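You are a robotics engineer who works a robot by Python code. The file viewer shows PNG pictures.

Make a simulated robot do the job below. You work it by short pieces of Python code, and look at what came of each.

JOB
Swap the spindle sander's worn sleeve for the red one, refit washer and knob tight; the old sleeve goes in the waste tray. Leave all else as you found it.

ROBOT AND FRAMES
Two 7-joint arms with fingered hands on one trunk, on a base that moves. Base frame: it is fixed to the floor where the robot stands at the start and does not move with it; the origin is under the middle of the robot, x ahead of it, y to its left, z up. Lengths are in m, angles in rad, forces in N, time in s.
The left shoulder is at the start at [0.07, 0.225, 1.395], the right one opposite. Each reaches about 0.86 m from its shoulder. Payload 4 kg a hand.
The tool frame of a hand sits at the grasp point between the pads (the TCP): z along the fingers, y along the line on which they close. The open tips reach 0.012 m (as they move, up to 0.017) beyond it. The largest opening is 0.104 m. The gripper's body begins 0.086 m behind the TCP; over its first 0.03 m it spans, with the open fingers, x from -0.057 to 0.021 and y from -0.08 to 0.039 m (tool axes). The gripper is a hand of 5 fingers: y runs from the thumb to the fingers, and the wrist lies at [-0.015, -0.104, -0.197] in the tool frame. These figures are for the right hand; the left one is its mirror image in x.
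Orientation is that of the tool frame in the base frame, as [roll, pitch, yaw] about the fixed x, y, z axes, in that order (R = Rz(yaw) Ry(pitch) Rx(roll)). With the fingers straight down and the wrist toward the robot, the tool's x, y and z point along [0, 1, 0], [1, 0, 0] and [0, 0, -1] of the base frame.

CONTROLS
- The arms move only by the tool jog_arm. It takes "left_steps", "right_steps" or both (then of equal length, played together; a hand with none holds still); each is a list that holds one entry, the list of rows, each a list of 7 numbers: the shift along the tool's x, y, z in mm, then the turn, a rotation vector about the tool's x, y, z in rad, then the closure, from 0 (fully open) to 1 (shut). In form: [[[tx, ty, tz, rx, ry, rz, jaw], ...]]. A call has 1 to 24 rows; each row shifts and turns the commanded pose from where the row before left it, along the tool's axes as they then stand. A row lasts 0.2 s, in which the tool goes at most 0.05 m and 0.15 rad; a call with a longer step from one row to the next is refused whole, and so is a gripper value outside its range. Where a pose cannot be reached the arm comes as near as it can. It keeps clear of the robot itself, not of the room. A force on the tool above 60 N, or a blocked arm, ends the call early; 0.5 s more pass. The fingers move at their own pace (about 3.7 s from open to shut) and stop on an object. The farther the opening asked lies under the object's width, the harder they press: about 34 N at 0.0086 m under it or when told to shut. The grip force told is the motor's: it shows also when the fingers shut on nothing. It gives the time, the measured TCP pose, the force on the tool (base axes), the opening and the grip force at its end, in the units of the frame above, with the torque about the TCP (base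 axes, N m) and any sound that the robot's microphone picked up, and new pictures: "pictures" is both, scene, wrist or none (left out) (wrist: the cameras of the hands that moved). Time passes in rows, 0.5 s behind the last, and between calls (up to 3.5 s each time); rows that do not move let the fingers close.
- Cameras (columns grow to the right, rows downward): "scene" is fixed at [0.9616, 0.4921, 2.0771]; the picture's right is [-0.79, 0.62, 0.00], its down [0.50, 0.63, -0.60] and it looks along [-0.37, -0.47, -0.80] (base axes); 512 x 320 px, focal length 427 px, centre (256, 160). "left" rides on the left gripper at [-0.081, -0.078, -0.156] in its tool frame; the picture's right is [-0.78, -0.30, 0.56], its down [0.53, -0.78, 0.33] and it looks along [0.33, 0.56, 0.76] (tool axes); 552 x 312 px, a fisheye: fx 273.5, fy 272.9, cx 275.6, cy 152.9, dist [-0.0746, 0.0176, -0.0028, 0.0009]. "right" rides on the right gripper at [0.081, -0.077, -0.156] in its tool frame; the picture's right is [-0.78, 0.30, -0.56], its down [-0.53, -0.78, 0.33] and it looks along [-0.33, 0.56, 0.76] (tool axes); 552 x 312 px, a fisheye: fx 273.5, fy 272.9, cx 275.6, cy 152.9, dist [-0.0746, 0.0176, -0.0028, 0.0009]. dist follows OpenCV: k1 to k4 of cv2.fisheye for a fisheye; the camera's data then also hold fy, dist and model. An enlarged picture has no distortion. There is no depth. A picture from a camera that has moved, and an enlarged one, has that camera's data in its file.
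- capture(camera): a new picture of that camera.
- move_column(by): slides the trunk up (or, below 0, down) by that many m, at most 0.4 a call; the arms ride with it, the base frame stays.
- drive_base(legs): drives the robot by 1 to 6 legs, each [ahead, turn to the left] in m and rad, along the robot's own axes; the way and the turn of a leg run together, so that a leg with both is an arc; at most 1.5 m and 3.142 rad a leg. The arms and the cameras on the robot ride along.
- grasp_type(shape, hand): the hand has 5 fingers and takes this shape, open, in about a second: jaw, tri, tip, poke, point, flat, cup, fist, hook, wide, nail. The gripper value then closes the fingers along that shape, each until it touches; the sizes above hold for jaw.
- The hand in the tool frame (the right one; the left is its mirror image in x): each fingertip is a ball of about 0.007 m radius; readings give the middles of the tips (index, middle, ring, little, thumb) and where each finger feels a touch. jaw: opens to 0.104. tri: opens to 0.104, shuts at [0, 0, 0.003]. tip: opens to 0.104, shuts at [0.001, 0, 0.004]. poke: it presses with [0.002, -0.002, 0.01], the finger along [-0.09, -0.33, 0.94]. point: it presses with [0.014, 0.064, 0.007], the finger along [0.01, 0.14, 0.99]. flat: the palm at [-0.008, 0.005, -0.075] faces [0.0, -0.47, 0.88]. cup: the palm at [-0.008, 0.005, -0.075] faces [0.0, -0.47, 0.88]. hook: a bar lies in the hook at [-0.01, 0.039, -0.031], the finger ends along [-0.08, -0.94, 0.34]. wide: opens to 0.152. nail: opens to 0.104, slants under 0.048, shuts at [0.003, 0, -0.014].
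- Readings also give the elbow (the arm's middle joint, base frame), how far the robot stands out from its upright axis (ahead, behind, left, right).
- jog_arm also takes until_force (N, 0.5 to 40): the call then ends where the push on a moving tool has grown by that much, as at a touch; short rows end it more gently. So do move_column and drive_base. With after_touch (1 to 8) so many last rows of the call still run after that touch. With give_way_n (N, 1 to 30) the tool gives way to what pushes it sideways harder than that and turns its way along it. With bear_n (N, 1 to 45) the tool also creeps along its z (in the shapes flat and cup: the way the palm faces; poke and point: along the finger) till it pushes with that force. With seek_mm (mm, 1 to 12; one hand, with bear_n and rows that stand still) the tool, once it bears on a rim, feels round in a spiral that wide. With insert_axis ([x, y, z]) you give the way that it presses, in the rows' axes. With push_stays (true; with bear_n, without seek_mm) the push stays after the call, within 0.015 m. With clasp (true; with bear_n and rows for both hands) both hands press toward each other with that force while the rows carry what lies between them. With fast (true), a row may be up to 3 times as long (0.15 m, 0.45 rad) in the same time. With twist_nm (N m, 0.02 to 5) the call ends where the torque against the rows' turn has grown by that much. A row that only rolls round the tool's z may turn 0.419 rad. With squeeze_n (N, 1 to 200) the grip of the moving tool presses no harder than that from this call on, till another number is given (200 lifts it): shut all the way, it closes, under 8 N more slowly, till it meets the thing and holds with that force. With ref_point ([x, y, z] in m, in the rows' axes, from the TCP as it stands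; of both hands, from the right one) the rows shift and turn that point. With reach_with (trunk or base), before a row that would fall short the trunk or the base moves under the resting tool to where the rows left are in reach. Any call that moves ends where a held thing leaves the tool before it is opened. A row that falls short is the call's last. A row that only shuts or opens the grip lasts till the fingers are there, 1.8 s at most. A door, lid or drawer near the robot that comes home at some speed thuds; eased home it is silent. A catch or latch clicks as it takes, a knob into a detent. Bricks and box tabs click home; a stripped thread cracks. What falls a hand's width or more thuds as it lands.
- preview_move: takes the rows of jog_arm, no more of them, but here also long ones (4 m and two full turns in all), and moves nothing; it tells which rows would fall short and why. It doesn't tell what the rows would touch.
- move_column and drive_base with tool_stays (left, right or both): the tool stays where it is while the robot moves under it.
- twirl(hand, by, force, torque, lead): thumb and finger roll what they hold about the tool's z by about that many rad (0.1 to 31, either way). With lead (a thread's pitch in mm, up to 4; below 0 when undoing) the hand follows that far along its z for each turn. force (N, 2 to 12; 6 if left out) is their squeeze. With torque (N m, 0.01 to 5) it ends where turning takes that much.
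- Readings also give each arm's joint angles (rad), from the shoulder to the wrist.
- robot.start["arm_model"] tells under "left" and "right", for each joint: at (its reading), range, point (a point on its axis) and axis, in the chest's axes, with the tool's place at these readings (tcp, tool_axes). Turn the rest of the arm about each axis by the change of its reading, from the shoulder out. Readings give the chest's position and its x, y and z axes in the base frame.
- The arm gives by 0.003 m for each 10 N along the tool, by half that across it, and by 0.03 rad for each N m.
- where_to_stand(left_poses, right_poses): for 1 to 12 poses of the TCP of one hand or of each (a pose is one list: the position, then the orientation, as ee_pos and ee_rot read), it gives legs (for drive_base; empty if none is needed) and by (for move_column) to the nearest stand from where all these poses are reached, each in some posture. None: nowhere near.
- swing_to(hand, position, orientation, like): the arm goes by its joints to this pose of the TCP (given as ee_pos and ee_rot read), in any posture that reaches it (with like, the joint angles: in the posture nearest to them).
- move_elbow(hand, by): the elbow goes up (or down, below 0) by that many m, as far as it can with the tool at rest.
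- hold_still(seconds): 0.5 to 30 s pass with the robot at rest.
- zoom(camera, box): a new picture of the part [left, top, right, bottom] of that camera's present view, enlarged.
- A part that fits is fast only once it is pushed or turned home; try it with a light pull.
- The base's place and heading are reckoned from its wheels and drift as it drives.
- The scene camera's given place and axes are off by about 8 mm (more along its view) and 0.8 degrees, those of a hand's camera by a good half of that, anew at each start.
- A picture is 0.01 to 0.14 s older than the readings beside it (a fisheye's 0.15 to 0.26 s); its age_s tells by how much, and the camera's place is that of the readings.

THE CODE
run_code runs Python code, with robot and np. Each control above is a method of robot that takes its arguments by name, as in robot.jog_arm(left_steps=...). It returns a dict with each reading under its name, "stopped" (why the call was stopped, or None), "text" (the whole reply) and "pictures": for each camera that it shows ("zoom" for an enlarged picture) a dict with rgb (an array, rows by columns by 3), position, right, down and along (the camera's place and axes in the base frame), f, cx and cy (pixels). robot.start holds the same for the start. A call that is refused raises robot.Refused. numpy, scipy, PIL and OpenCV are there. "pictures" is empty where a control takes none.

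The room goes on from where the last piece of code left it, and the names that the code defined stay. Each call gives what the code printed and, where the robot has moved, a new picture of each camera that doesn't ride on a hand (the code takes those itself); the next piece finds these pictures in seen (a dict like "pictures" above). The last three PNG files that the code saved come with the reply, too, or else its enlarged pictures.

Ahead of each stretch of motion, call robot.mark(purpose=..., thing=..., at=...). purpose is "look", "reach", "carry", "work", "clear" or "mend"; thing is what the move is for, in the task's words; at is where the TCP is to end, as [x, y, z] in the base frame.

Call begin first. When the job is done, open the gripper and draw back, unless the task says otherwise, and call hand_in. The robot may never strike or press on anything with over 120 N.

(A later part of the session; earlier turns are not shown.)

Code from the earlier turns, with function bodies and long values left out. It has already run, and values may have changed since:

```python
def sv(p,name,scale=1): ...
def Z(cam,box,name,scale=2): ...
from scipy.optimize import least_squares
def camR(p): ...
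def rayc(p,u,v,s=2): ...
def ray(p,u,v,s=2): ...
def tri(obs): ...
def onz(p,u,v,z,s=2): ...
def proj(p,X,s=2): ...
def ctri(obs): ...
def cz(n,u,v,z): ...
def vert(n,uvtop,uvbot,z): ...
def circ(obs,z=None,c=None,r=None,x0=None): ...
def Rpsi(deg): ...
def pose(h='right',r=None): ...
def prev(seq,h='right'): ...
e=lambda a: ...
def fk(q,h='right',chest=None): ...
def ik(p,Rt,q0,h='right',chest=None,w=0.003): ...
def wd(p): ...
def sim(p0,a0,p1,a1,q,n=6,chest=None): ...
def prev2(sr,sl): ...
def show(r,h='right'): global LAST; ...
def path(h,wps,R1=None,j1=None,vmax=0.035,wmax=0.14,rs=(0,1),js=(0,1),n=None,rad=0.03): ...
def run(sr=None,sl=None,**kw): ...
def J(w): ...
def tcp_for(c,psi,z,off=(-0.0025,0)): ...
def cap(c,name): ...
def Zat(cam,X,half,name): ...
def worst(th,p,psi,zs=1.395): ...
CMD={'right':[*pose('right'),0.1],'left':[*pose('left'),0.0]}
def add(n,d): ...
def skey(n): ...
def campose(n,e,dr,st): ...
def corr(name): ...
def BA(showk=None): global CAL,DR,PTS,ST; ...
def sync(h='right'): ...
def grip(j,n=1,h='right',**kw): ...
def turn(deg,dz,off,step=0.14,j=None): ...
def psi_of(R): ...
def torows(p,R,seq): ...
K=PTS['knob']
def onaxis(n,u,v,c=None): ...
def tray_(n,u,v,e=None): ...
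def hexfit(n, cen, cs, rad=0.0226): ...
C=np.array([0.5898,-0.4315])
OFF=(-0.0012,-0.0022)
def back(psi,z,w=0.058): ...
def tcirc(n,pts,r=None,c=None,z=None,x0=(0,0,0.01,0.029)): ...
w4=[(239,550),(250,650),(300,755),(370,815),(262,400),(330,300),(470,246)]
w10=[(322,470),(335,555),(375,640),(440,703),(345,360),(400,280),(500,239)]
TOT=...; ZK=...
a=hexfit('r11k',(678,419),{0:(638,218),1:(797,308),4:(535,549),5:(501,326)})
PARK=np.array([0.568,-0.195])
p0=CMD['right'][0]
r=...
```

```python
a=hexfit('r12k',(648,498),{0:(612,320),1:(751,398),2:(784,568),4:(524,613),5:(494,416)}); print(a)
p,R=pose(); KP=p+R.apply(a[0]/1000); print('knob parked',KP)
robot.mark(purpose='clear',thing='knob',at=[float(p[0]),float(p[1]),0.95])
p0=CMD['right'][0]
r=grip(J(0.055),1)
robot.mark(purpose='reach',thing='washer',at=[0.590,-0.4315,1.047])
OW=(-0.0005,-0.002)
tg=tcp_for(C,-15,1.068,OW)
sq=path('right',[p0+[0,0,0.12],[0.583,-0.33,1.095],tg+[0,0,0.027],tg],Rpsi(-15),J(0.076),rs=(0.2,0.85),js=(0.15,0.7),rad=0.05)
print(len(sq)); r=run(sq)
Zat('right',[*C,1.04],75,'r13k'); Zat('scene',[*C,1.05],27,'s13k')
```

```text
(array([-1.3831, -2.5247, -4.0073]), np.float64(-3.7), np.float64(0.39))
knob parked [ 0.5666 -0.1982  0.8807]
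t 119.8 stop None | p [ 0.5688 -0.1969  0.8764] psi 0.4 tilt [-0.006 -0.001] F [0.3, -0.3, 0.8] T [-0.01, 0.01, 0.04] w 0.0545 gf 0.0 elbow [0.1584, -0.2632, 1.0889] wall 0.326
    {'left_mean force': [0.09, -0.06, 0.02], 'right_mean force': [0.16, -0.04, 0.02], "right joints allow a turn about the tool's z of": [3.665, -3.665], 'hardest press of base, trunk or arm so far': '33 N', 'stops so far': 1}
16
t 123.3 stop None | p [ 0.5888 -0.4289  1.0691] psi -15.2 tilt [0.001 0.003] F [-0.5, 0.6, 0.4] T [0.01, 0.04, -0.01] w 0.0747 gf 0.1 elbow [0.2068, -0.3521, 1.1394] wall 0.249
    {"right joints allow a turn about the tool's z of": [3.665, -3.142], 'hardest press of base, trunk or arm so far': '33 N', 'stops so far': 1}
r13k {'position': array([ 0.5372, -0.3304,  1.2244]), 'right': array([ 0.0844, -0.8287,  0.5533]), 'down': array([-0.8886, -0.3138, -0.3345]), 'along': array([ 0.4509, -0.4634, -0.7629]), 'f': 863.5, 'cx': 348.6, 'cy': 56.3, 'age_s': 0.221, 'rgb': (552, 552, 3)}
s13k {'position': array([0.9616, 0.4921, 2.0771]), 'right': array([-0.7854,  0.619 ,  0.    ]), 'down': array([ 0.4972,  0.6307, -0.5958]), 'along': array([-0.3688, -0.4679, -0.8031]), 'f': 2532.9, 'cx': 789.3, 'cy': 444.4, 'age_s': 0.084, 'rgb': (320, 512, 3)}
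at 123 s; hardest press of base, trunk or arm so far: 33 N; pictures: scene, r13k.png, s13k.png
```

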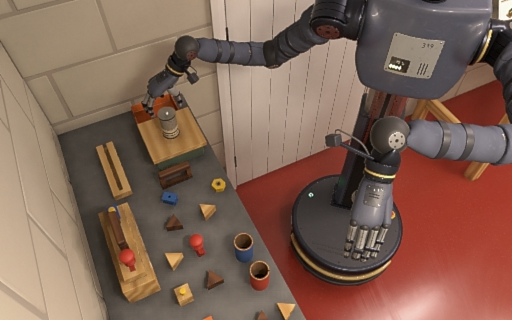

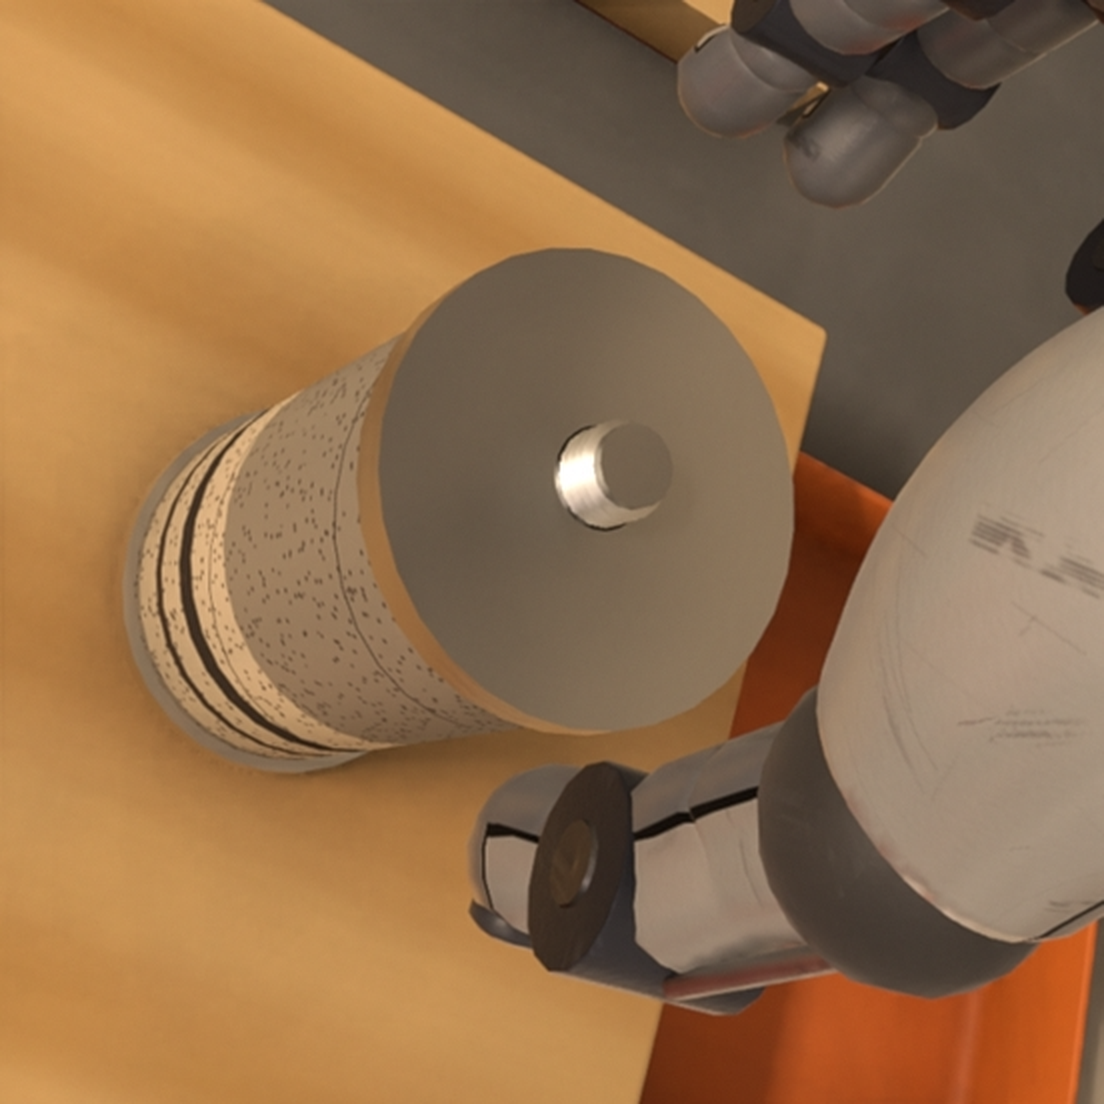

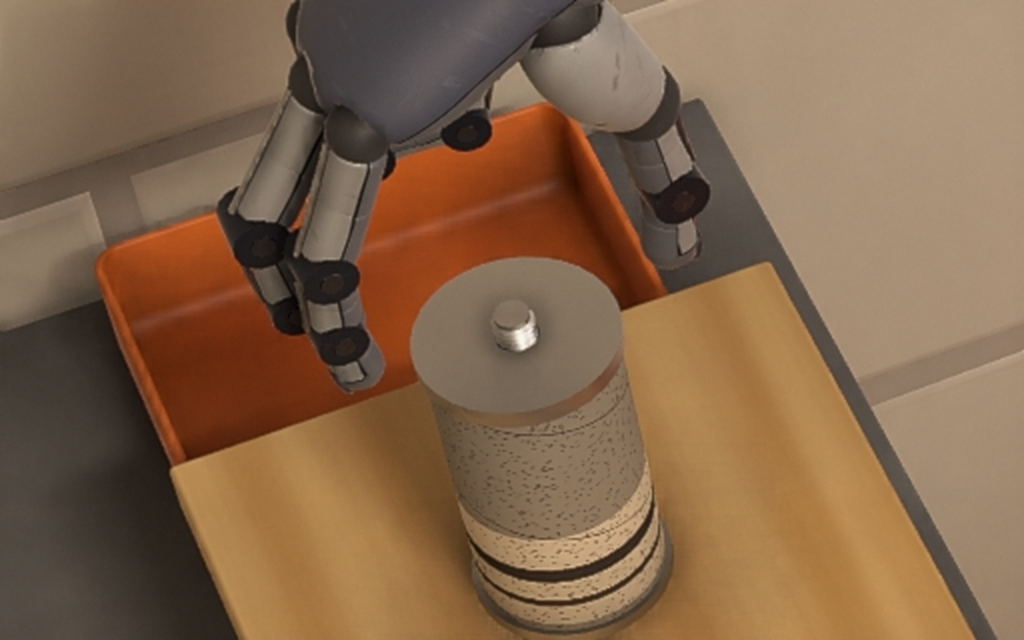

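```python
w13=[(570,248),(480,271),(410,345),(379,460),(397,570),(455,662),(530,715),(600,731),(700,702),(765,630),(795,510),(770,395),(715,310),(640,261)]
for rr in (0.0285,0.029,0.0295):
    a=tcirc('r13k',w13,r=rr); p,R=pose(); print(a,p+R.apply(a[0][:3]/1000))
    print('  bottom',tcirc('r13k',[(358,470),(375,575),(435,668),(520,725)],c=a[0]/1000,r=rr),'stud top',tcirc('r13k',[(601,460),(630,421),(673,470),(640,511),(612,495),(660,436)],c=a[0]/1000,x0=(0,0,0.01,0.005)),'hole',tcirc('r13k',[(555,480),(572,436),(575,518),(606,531),(590,426)],z=a[0][2]/1000,x0=(0,0,0.01,0.006)))
```

```text
(array([-1.3566, -1.3048, 21.2252, 28.5   ]), np.float64(0.23)) [ 0.5872 -0.4298  1.0479]
  bottom (array([-1.3566, -1.3048, 26.9383, 28.5   ]), np.float64(0.18)) stud top (array([-1.3566, -1.3048, 13.2902,  5.0132]), np.float64(0.19)) hole (array([-1.2546, -1.3998, 21.2252,  6.1866]), np.float64(0.11))
(array([-2.8113,  0.0509, 24.3323, 29.    ]), np.float64(0.23)) [ 0.5881 -0.4316  1.0448]
  bottom (array([-2.8113,  0.0509, 30.1457, 29.    ]), np.float64(0.19)) stud top (array([-2.8113,  0.0509, 16.2582,  5.1011]), np.float64(0.19)) hole (array([-2.7074, -0.0458, 24.3323,  6.2951]), np.float64(0.11))
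(array([-4.2659,  1.4066, 27.4395, 29.5   ]), np.float64(0.24)) [ 0.5891 -0.4333  1.0416]
  bottom (array([-4.2659,  1.4066, 33.3531, 29.5   ]), np.float64(0.19)) stud top (array([-4.2659,  1.4066, 19.2261,  5.1891]), np.float64(0.19)) hole (array([-4.1603,  1.3083, 27.4395,  6.4036]), np.float64(0.11))
at 123 s; hardest press of base, trunk or arm so far: 33 N; pictures: none, as the robot has not moved
```

```python
def rel(d,h='right'): return CMD[h][0]+CMD[h][1].apply(np.array(d)/1000)
sq=path('right',[rel([-1.4,1.6,22.5])],None,J(0.068),vmax=0.008)
r=run(sq)
r=grip(1.0,1,squeeze_n=9)
Zat('right',[*C,1.04],75,'r14k'); Zat('scene',[*C,1.05],27,'s14k')
```

```text
t 124.6 stop None | p [ 0.591  -0.4316  1.0459] psi -15.2 tilt [0.003 0.002] F [0.7, 1.0, -0.2] T [0.01, 0.0, 0.01] w 0.0675 gf 0.1 elbow [0.204, -0.3456, 1.1357] wall 0.254
    {"right joints allow a turn about the tool's z of": [3.665, -3.142], 'hardest press of base, trunk or arm so far': '33 N', 'stops so far': 1}
t 126.1 stop None | p [ 0.5913 -0.4317  1.0455] psi -15.2 tilt [0.003 0.002] F [-2.2, 0.7, -0.1] T [-0.01, -0.01, 0.0] w 0.05 gf 8.6 elbow [0.204, -0.3456, 1.1357] wall 0.254
    {'left_mean force': [-0.13, -0.05, -0.06], 'right_mean force': [-0.03, 0.04, -0.14], 'right_touch': [[0.0071, 0.0271, 0.0039], [-0.0078, 0.0269, 0.004], None, None, [-0.0003, -0.0289, 0.003]], "right joints allow a turn about the tool's z of": [3.665, -3.142], 'hardest press of base, trunk or arm so far': '33 N', 'stops so far': 1}
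r14k {'position': array([ 0.5375, -0.3338,  1.2023]), 'right': array([ 0.0834, -0.8282,  0.5542]), 'down': array([-0.888 , -0.3142, -0.3359]), 'along': array([ 0.4523, -0.4641, -0.7616]), 'f': 880.4, 'cx': 305.9, 'cy': 74.9, 'age_s': 0.24, 'rgb': (552, 552, 3)}
s14k {'position': array([0.9616, 0.4921, 2.0771]), 'right': array([-0.7854,  0.619 ,  0.    ]), 'down': array([ 0.4972,  0.6307, -0.5958]), 'along': array([-0.3688, -0.4679, -0.8031]), 'f': 2532.9, 'cx': 789.3, 'cy': 444.4, 'age_s': 0.103, 'rgb': (320, 512, 3)}
at 126 s; hardest press of base, trunk or arm so far: 33 N; pictures: scene, r14k.png, s14k.png
```

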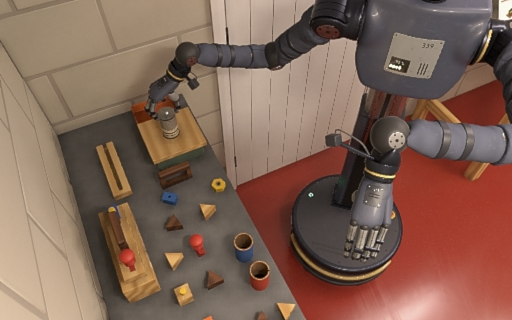

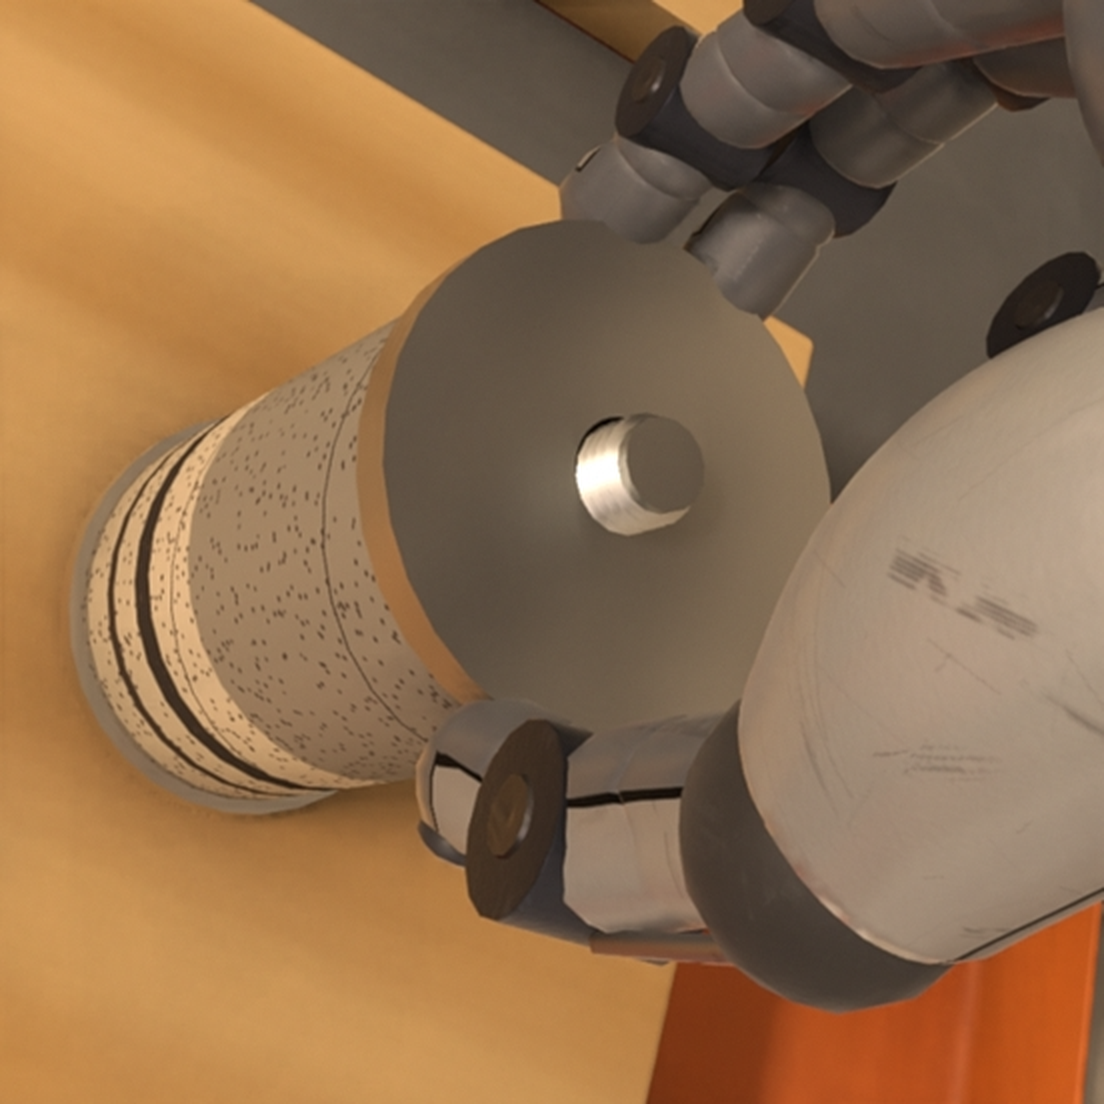

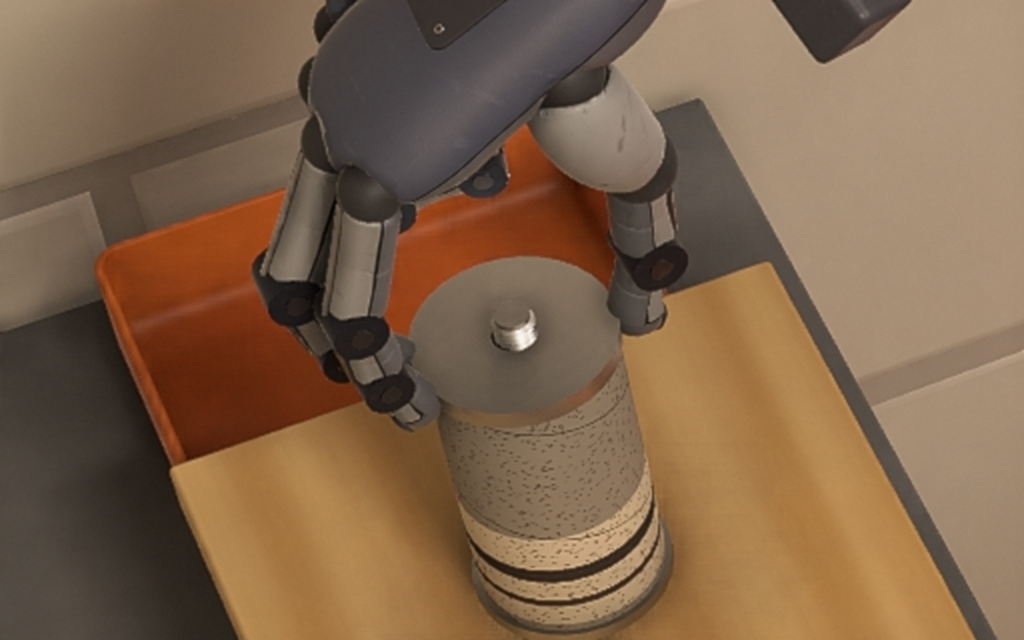

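```python
w14=[(572,220),(490,243),(420,315),(384,440),(400,560),(455,660),(680,249),(765,320),(815,425),(830,495)]
a=tcirc('r14k',w14,r=0.02875); p,R=pose(); print(a,p+R.apply(a[0][:3]/1000)); WPOSE=(p,R)
robot.mark(purpose='carry',thing='washer',at=[float(KP[0]),float(KP[1]),0.887])
r=run(path('right',[CMD['right'][0]+[-0.0002,0,0.02]],vmax=0.004),until_force=6)
Zat('right',[*C,1.05],75,'r15k'); Zat('scene',[*C,1.05],27,'s15k')
```

```text
(array([-1.0653, -0.2389, -1.4699, 28.75  ]), np.float64(0.33)) [ 0.5908 -0.4327  1.047 ]
t 127.8 stop None | p [ 0.5914 -0.4325  1.0665] psi -15.2 tilt [0.003 0.002] F [0.0, 1.1, -0.6] T [-0.02, 0.0, -0.03] w 0.0498 gf 9.3 elbow [0.2069, -0.35, 1.14] wall 0.251
    {'right_touch': [[0.0066, 0.0264, 0.0041], [-0.0074, 0.0266, 0.0047], None, None, [-0.0001, -0.0296, 0.0033]], "right joints allow a turn about the tool's z of": [3.665, -3.142], 'hardest press of base, trunk or arm so far': '33 N', 'stops so far': 1}
r15k {'position': array([ 0.5371, -0.3336,  1.2221]), 'right': array([ 0.0833, -0.8279,  0.5548]), 'down': array([-0.8884, -0.3139, -0.3351]), 'along': array([ 0.4515, -0.4649, -0.7616]), 'f': 873.9, 'cx': 333.4, 'cy': 66.8, 'age_s': 0.225, 'rgb': (552, 552, 3)}
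s15k {'position': array([0.9616, 0.4921, 2.0771]), 'right': array([-0.7854,  0.619 ,  0.    ]), 'down': array([ 0.4972,  0.6307, -0.5958]), 'along': array([-0.3688, -0.4679, -0.8031]), 'f': 2532.9, 'cx': 789.3, 'cy': 444.4, 'age_s': 0.122, 'rgb': (320, 512, 3)}
at 128 s; hardest press of base, trunk or arm so far: 33 N; pictures: scene, r15k.png, s15k.png
```

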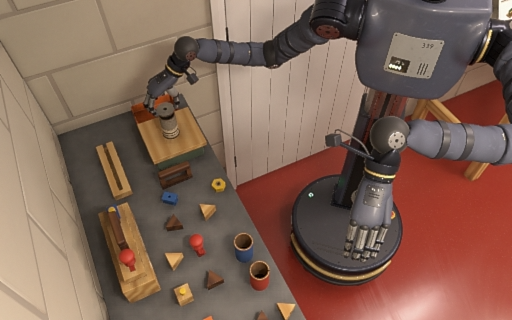

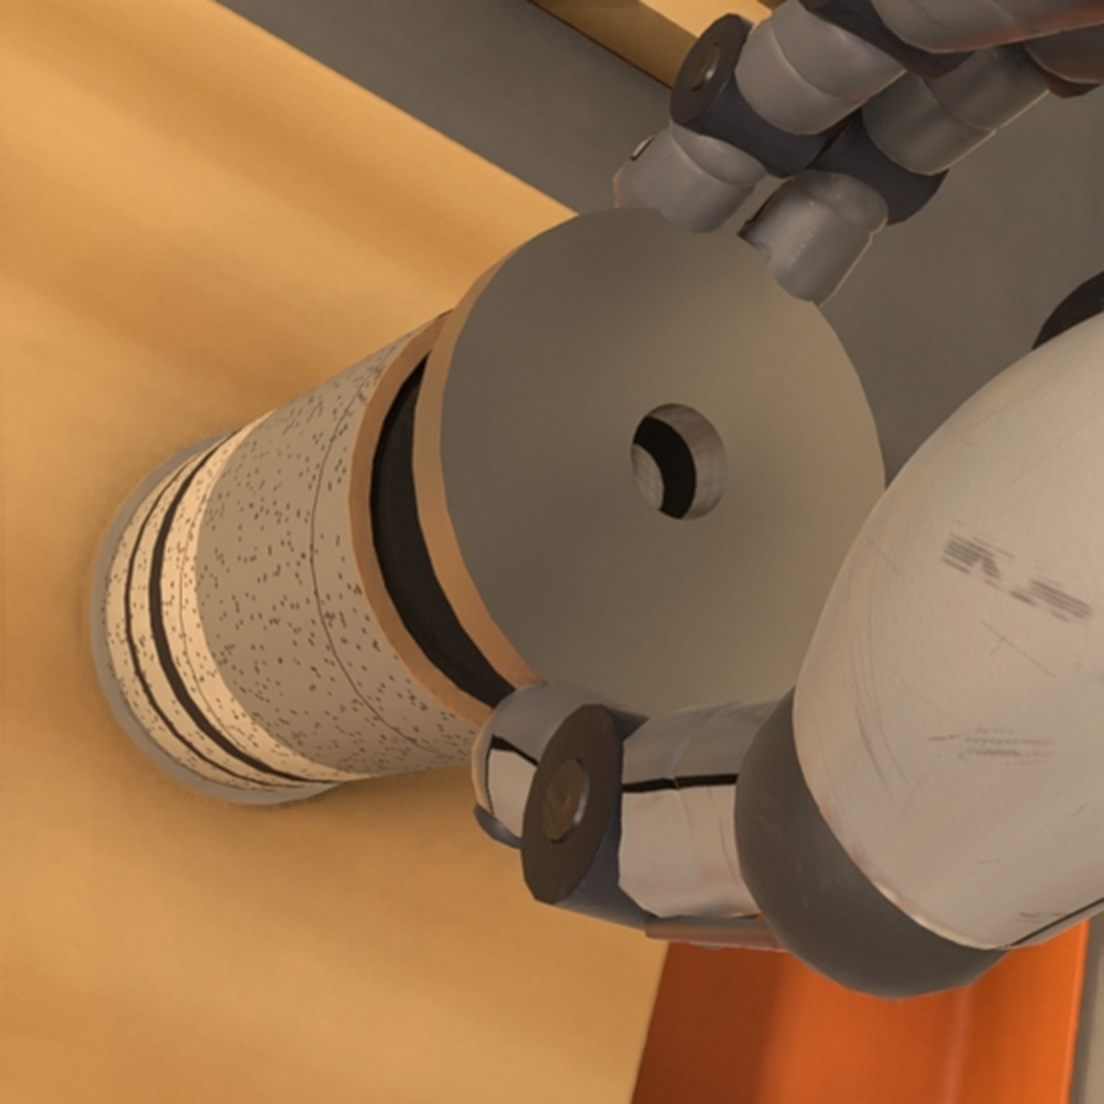

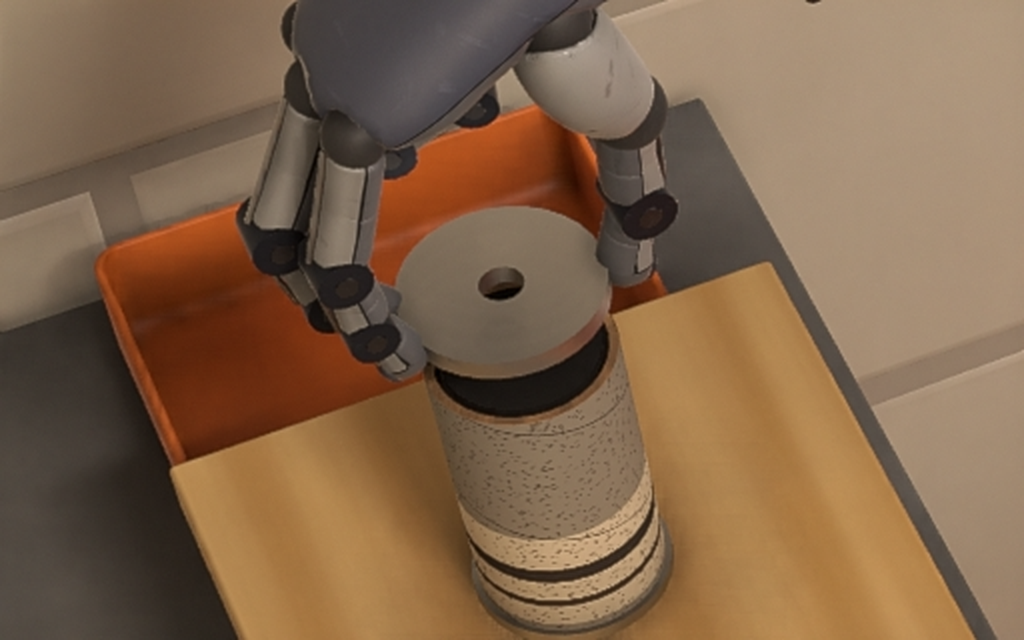

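```python
sync(); p0=CMD['right'][0]; KP[:2]=[0.5662,-0.1978]
OW=(-0.001,-0.001)
tg=tcp_for(KP,0,0.900,OW)+[0.001,0.002,0]
sq=path('right',[p0+[0,0,0.022],[0.578,-0.30,1.085],[tg[0],tg[1],0.99],tg],Rpsi(0),rs=(0.1,0.75),rad=0.05,vmax=0.03)
r=run(sq)
if not r['stopped']:
    er=tcp_for(KP,0,0.9,OW)-pose()[0]; er[2]=0; print('err',er)
    r=run(path('right',[tg+er-[0,0,0.007],tg+er-[0,0,0.022]],vmax=0.0025),until_force=2.0)
Zat('right',[*PARK,0.88],80,'r16k'); Zat('scene',[*C,1.04],27,'s16k'); Zat('scene',[*PARK,0.88],27,'s16p')
```

```text
t 131.6 stop None | p [ 0.5671 -0.1938  0.8991] psi -0.2 tilt [-0.005 -0.005] F [-0.1, -0.1, 0.2] T [0.02, 0.01, 0.01] w 0.0489 gf 8.8 elbow [0.1579, -0.264, 1.0862] wall 0.325
    {'right_touch': [[0.0079, 0.0255, 0.0039], [-0.0064, 0.0272, 0.0037], None, None, [-0.0001, -0.0289, 0.0035]], "right joints allow a turn about the tool's z of": [3.665, -3.665], 'hardest press of base, trunk or arm so far': '33 N', 'stops so far': 1}
err [ 0.0001 -0.003   0.    ]
t 133.8 stop stopped in row 9 (right hand): the force on the tool changed by as much as was asked; the commanded pose now lies on the row's line, as far along as the tool got | p [ 0.5673 -0.197   0.8862] psi -0.2 tilt [-0.005 -0.005] F [0.6, 0.1, 0.1] T [0.01, -0.03, -0.02] w 0.049 gf 8.7 elbow [0.1579, -0.264, 1.0862] wall 0.325
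    {'right_touch': [[0.0075, 0.0263, 0.0034], [-0.0074, 0.0266, 0.0037], None, None, [-0.0017, -0.0287, 0.0027]], "right joints allow a turn about the tool's z of": [3.665, -3.665], 'hardest press of base, trunk or arm so far': '33 N', 'stops so far': 1, 'stopped in row 9 (right hand)': "the force on the tool changed by as much as was asked; the commanded pose now lies on the row's line, as far along as the tool got"}
r16k {'position': array([ 0.4922, -0.1155,  1.0427]), 'right': array([ 0.2934, -0.775 ,  0.5596]), 'down': array([-0.7818, -0.5315, -0.326 ]), 'along': array([ 0.5501, -0.3419, -0.7619]), 'f': 817.7, 'cx': 315.5, 'cy': 95.8, 'age_s': 0.238, 'rgb': (552, 552, 3)}
s16k {'position': array([0.9616, 0.4921, 2.0771]), 'right': array([-0.7854,  0.619 ,  0.    ]), 'down': array([ 0.4972,  0.6307, -0.5958]), 'along': array([-0.3688, -0.4679, -0.8031]), 'f': 2532.9, 'cx': 783.4, 'cy': 432.6, 'age_s': 0.102, 'rgb': (320, 512, 3)}
s16p {'position': array([0.9616, 0.4921, 2.0771]), 'right': array([-0.7854,  0.619 ,  0.    ]), 'down': array([ 0.4972,  0.6307, -0.5958]), 'along': array([-0.3688, -0.4679, -0.8031]), 'f': 2532.9, 'cx': 481.2, 'cy': 11.9, 'age_s': 0.102, 'rgb': (320, 512, 3)}
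at 134 s; hardest press of base, trunk or arm so far: 33 N; pictures: scene, r16k.png, s16k.png, s16p.png
```

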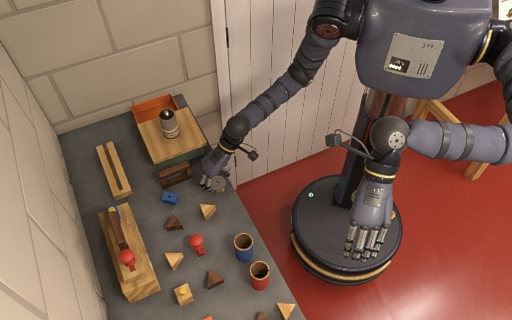

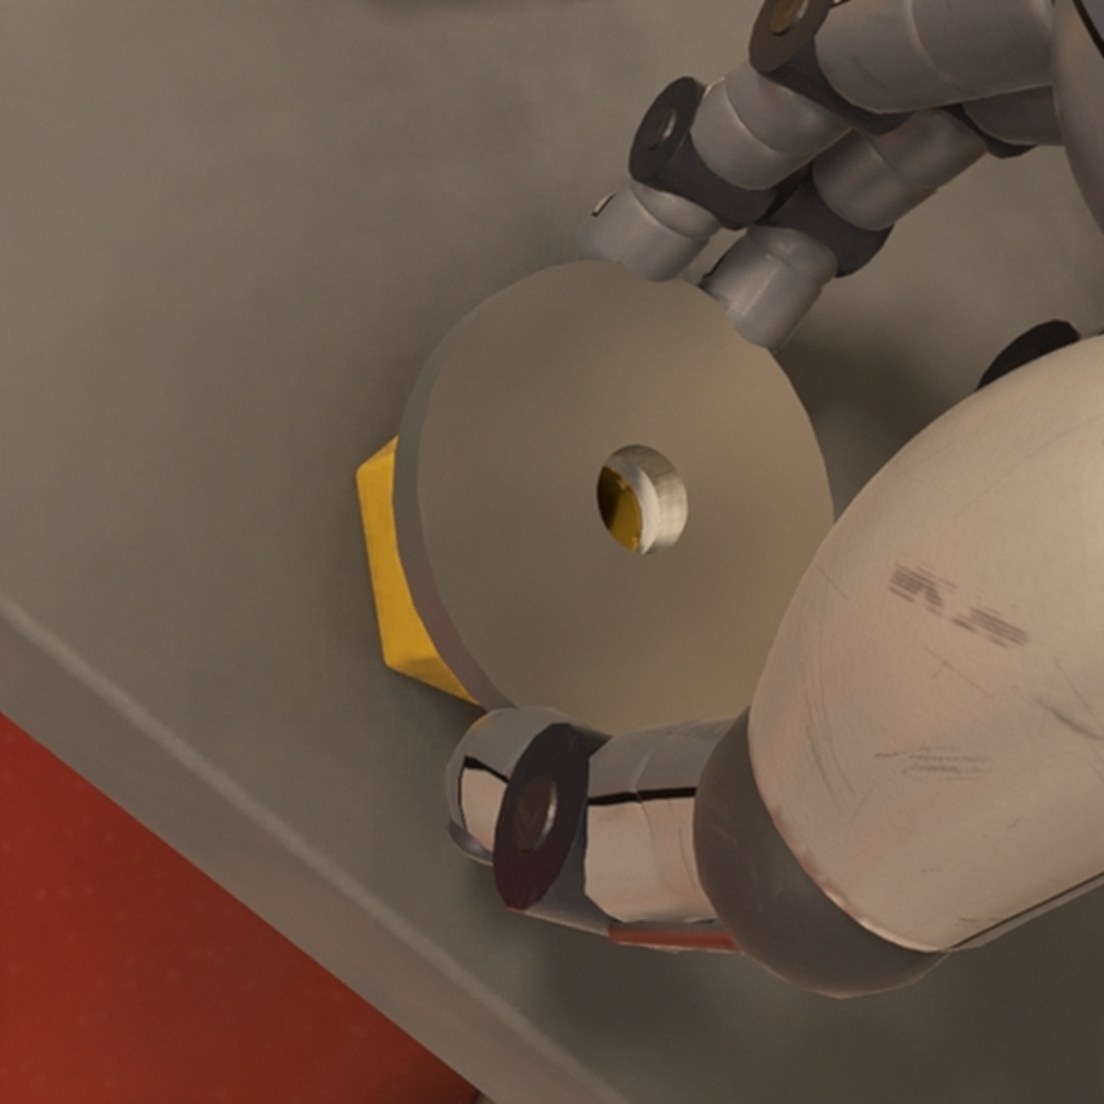

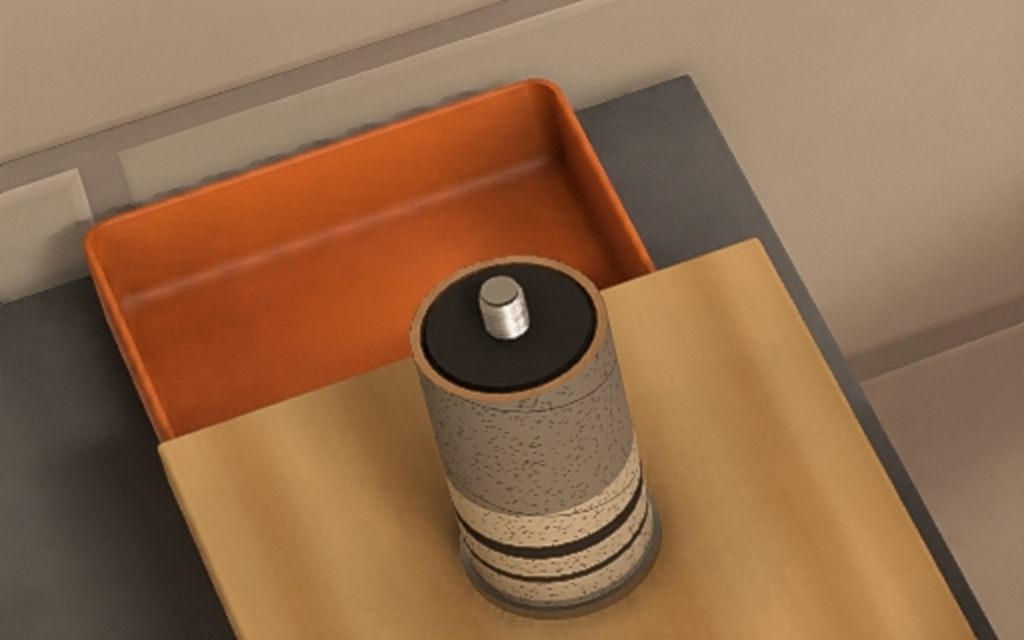

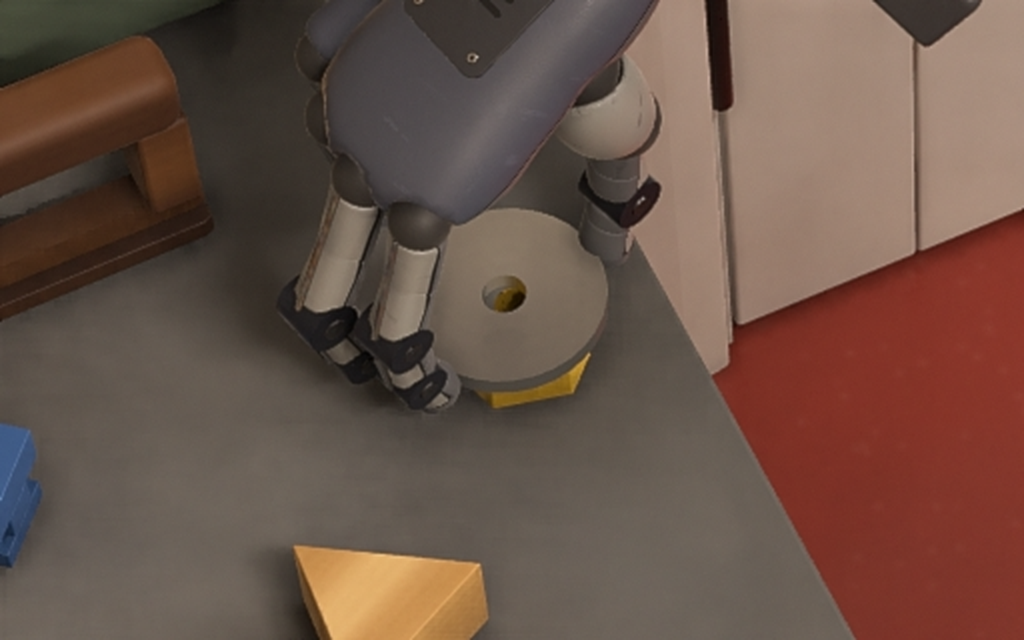

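```python
WPARK=pose()
p0=CMD['right'][0]
robot.mark(purpose='clear',thing='washer',at=[float(p0[0]),float(p0[1]),0.96])
r=grip(J(0.072),1)
robot.mark(purpose='reach',thing='worn sleeve',at=[0.590,-0.4315,1.028])
tg=tcp_for(C,-25,1.066,OW)+[0.001,-0.002,0]
sq=path('right',[p0+[0,0,0.11],[0.583,-0.33,1.092],tg+[0,0,0.027],tg],Rpsi(-25),J(0.074),rs=(0.2,0.85),rad=0.05)
r=run(sq)
sync()
r=run(path('right',[tcp_for(C,-25,1.05,OW),tcp_for(C,-25,1.028,OW)],None,J(0.066),vmax=0.011,js=(0.5,1)))
if not r['stopped']: r=grip(1.0,1,squeeze_n=14)
Zat('right',[*C,1.03],80,'r17k'); Zat('scene',[*C,1.04],27,'s17k'); Zat('scene',[*PARK,0.88],27,'s17p')
```

```text
t 135.3 stop None | p [ 0.5674 -0.1971  0.8859] psi -0.2 tilt [-0.005 -0.005] F [0.1, -0.5, -0.3] T [0.02, -0.01, -0.02] w 0.0731 gf 0.1 elbow [0.1579, -0.264, 1.0862] wall 0.325
    {'left_mean force': [-0.06, -0.06, -0.16], 'right_mean force': [0.05, 0.02, 0.49], "right joints allow a turn about the tool's z of": [3.665, -3.665], 'hardest press of base, trunk or arm so far': '33 N', 'stops so far': 1}
t 138.7 stop None | p [ 0.5935 -0.4338  1.066 ] psi -24.8 tilt [ 0.001 -0.002] F [-0.3, 0.8, 0.9] T [-0.01, 0.0, -0.03] w 0.0753 gf 0.1 elbow [0.2206, -0.3349, 1.1307] wall 0.268
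    {"right joints allow a turn about the tool's z of": [3.491, -3.316], 'hardest press of base, trunk or arm so far': '33 N', 'stops so far': 1}
t 140.2 stop None | p [ 0.59   -0.4309  1.0276] psi -24.8 tilt [ 0.002 -0.002] F [0.2, 0.1, -0.8] T [0.0, -0.01, 0.0] w 0.0675 gf 0.1 elbow [0.2059, -0.3264, 1.1194] wall 0.274
    {"right joints allow a turn about the tool's z of": [3.491, -3.142], 'hardest press of base, trunk or arm so far': '33 N', 'stops so far': 1}
t 141.9 stop None | p [ 0.5903 -0.4311  1.0275] psi -24.8 tilt [ 0.002 -0.002] F [1.8, 0.6, -0.3] T [-0.04, -0.02, 0.01] w 0.0436 gf 13.9 elbow [0.2059, -0.3264, 1.1194] wall 0.274
    {'left_mean force': [-0.07, 0.08, 0.11], 'right_mean force': [0.35, -0.11, -0.07], 'right_touch': [[0.0066, 0.0225, 0.0037], [-0.0082, 0.0233, 0.0042], None, None, [-0.0004, -0.0266, 0.0031]], "right joints allow a turn about the tool's z of": [3.491, -3.142], 'hardest press of base, trunk or arm so far': '33 N', 'stops so far': 1}
r17k {'position': array([ 0.554 , -0.325 ,  1.1842]), 'right': array([-0.0575, -0.8275,  0.5585]), 'down': array([-0.9292, -0.1602, -0.333 ]), 'along': array([ 0.365 , -0.5382, -0.7597]), 'f': 819.7, 'cx': 278.1, 'cy': 97.5, 'age_s': 0.223, 'rgb': (552, 552, 3)}
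s17k {'position': array([0.9616, 0.4921, 2.0771]), 'right': array([-0.7854,  0.619 ,  0.    ]), 'down': array([ 0.4972,  0.6307, -0.5958]), 'along': array([-0.3688, -0.4679, -0.8031]), 'f': 2532.9, 'cx': 783.4, 'cy': 432.6, 'age_s': 0.12, 'rgb': (320, 512, 3)}
s17p {'position': array([0.9616, 0.4921, 2.0771]), 'right': array([-0.7854,  0.619 ,  0.    ]), 'down': array([ 0.4972,  0.6307, -0.5958]), 'along': array([-0.3688, -0.4679, -0.8031]), 'f': 2532.9, 'cx': 481.2, 'cy': 11.9, 'age_s': 0.12, 'rgb': (320, 512, 3)}
at 142 s; hardest press of base, trunk or arm so far: 33 N; pictures: scene, r17k.png, s17k.png, s17p.png
```

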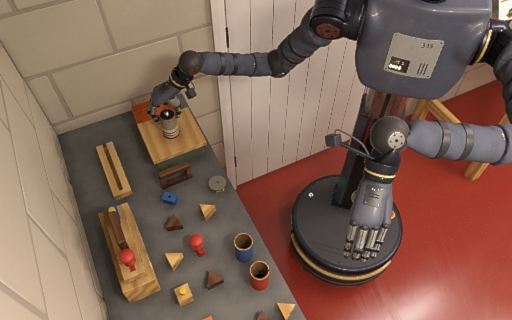

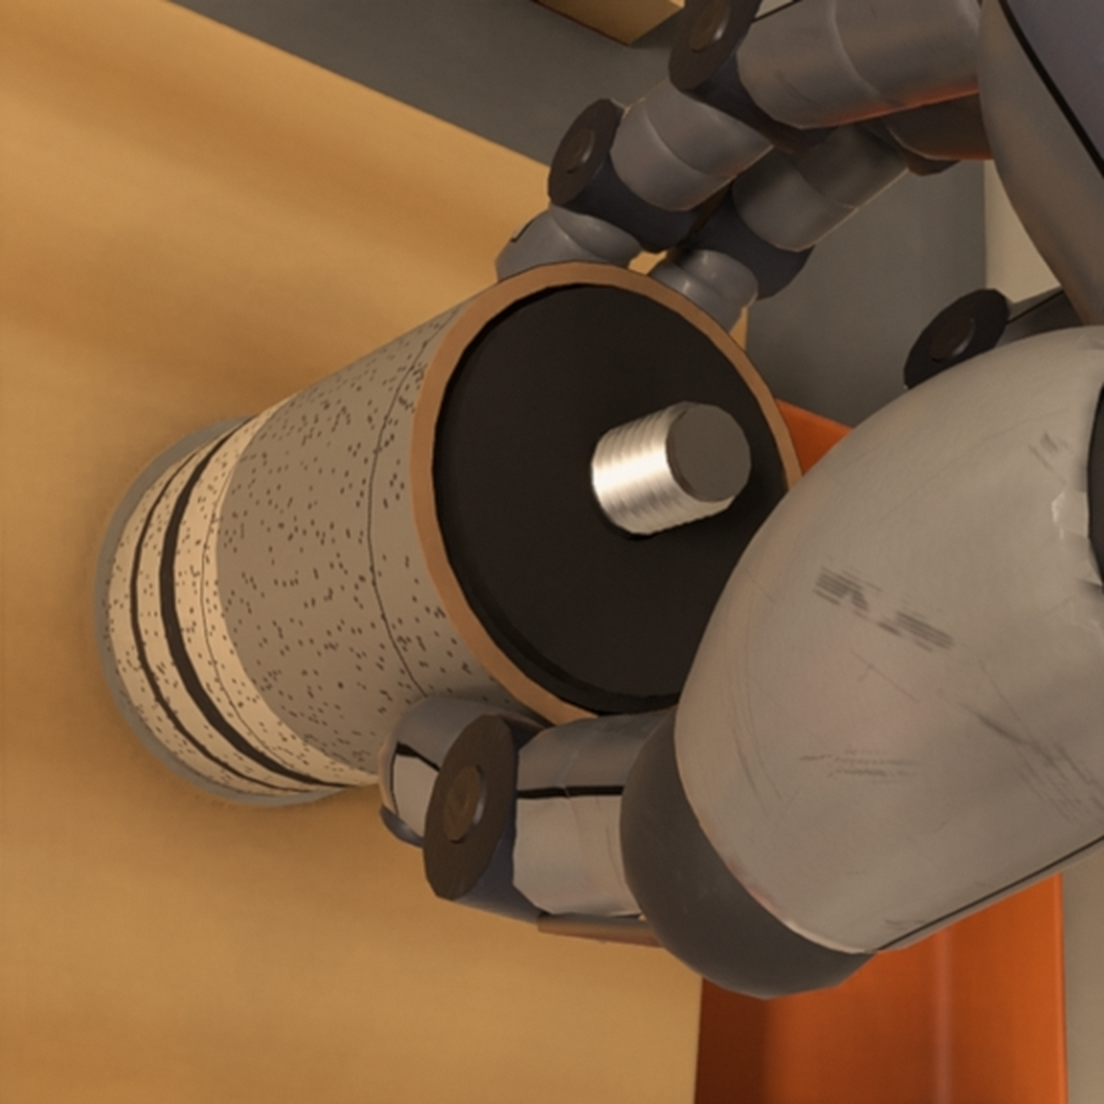

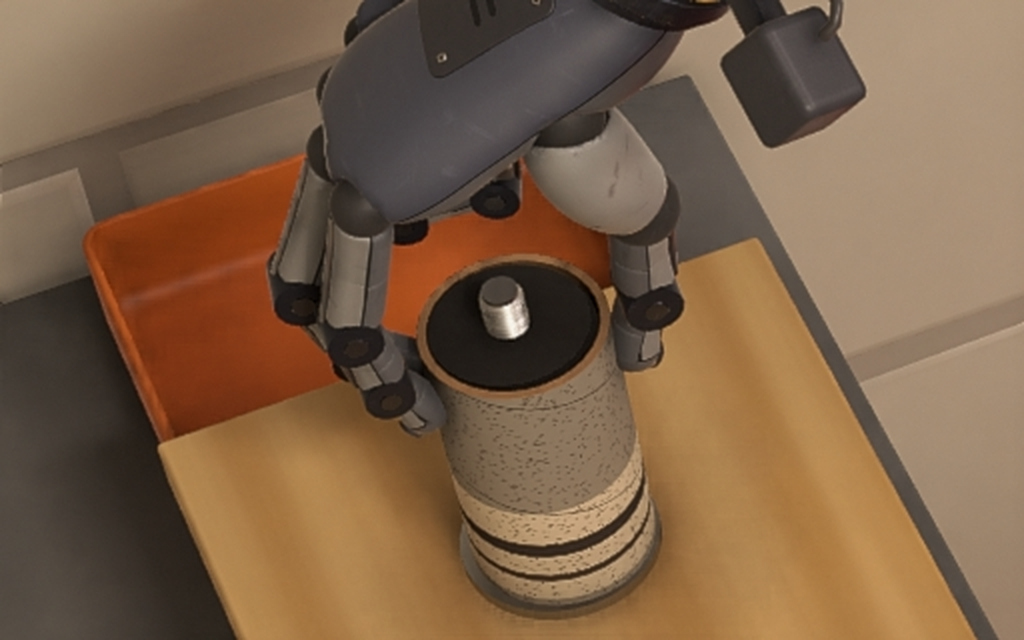

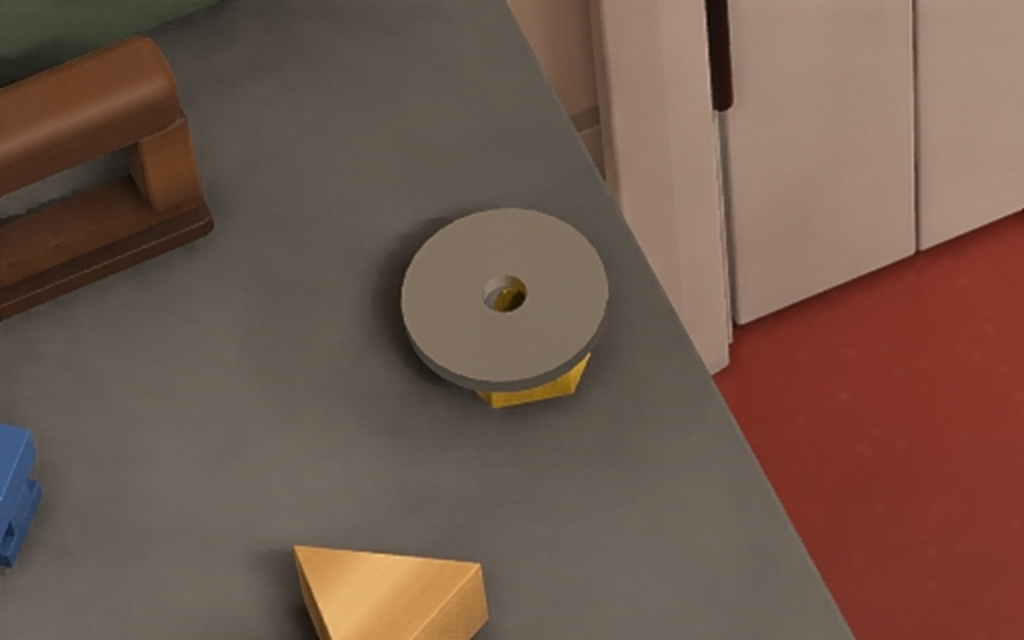

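```python
s17=[(575,262),(500,282),(440,345),(411,460),(428,570),(480,665),(545,722),(660,282),(735,342),(785,420),(802,475)]
a=tcirc('r17k',s17,r=0.0268); p,R=pose(); print(a,p+R.apply(a[0][:3]/1000))
b=tcirc('r17k',[(668,445),(700,403),(750,460),(715,502),(680,484),(737,420)],z=a[0][2]/1000-0.0138,x0=(0,0,0,0.005)); print(b,p+R.apply(b[0][:3]/1000))
robot.mark(purpose='work',thing='worn sleeve',at=[0.591,-0.431,1.143])
p0=CMD['right'][0]
r=run(path('right',[p0+[0.001,-0.0003,0.012],p0+[0.001,-0.0003,0.117]],vmax=0.008),until_force=10)
Zat('right',[*C,1.08],90,'r18k'); Zat('scene',[*C,1.08],36,'s18k')
TR=np.array([0.564,-0.587])
print(wd([*TR,0]))
tg=tcp_for(TR,-25,0.96,OW)
sq=path('right',[[tg[0],tg[1],1.146],tg],rad=0.06,vmax=0.028); print(len(sq),prev(sq)['text'])
```

```text
(array([ -1.8665,  -1.4814, -11.9881,  26.8   ]), np.float64(0.21)) [ 0.5881 -0.4321  1.0395]
(array([ -2.119 ,   0.5516, -25.7881,   5.4378]), np.float64(0.22)) [ 0.5899 -0.4332  1.0533]
t 147.5 stop None | p [ 0.5901 -0.4312  1.143 ] psi -24.8 tilt [ 0.002 -0.002] F [0.7, 0.1, -0.5] T [-0.01, -0.02, -0.01] w 0.0432 gf 13.9 elbow [0.2421, -0.3613, 1.1536] wall 0.247
    {'right_touch': [[0.0064, 0.0227, 0.0043], [-0.0083, 0.0234, 0.0041], None, None, [0.0007, -0.027, 0.0033]], "right joints allow a turn about the tool's z of": [0.873, -3.316], 'hardest press of base, trunk or arm so far': '33 N', 'stops so far': 1}
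r18k {'position': array([ 0.5537, -0.3243,  1.3004]), 'right': array([-0.0581, -0.8282,  0.5574]), 'down': array([-0.9293, -0.1593, -0.3335]), 'along': array([ 0.3648, -0.5374, -0.7603]), 'f': 658.0, 'cx': 410.9, 'cy': 74.4, 'age_s': 0.246, 'rgb': (552, 552, 3)}
s18k {'position': array([0.9616, 0.4921, 2.0771]), 'right': array([-0.7854,  0.619 ,  0.    ]), 'down': array([ 0.4972,  0.6307, -0.5958]), 'along': array([-0.3688, -0.4679, -0.8031]), 'f': 1899.7, 'cx': 660.4, 'cy': 400.0, 'age_s': 0.109, 'rgb': (320, 512, 3)}
0.09322600000000009
16 every row is in reach
right fingertips at the last pose, as now bent (base frame): [[0.595, -0.589, 0.957], [0.588, -0.605, 0.957], [0.552, -0.607, 1.027], [0.545, -0.617, 1.032], [0.538, -0.572, 0.958]]
at 148 s; hardest press of base, trunk or arm so far: 33 N; pictures: scene, r18k.png, s18k.png
```

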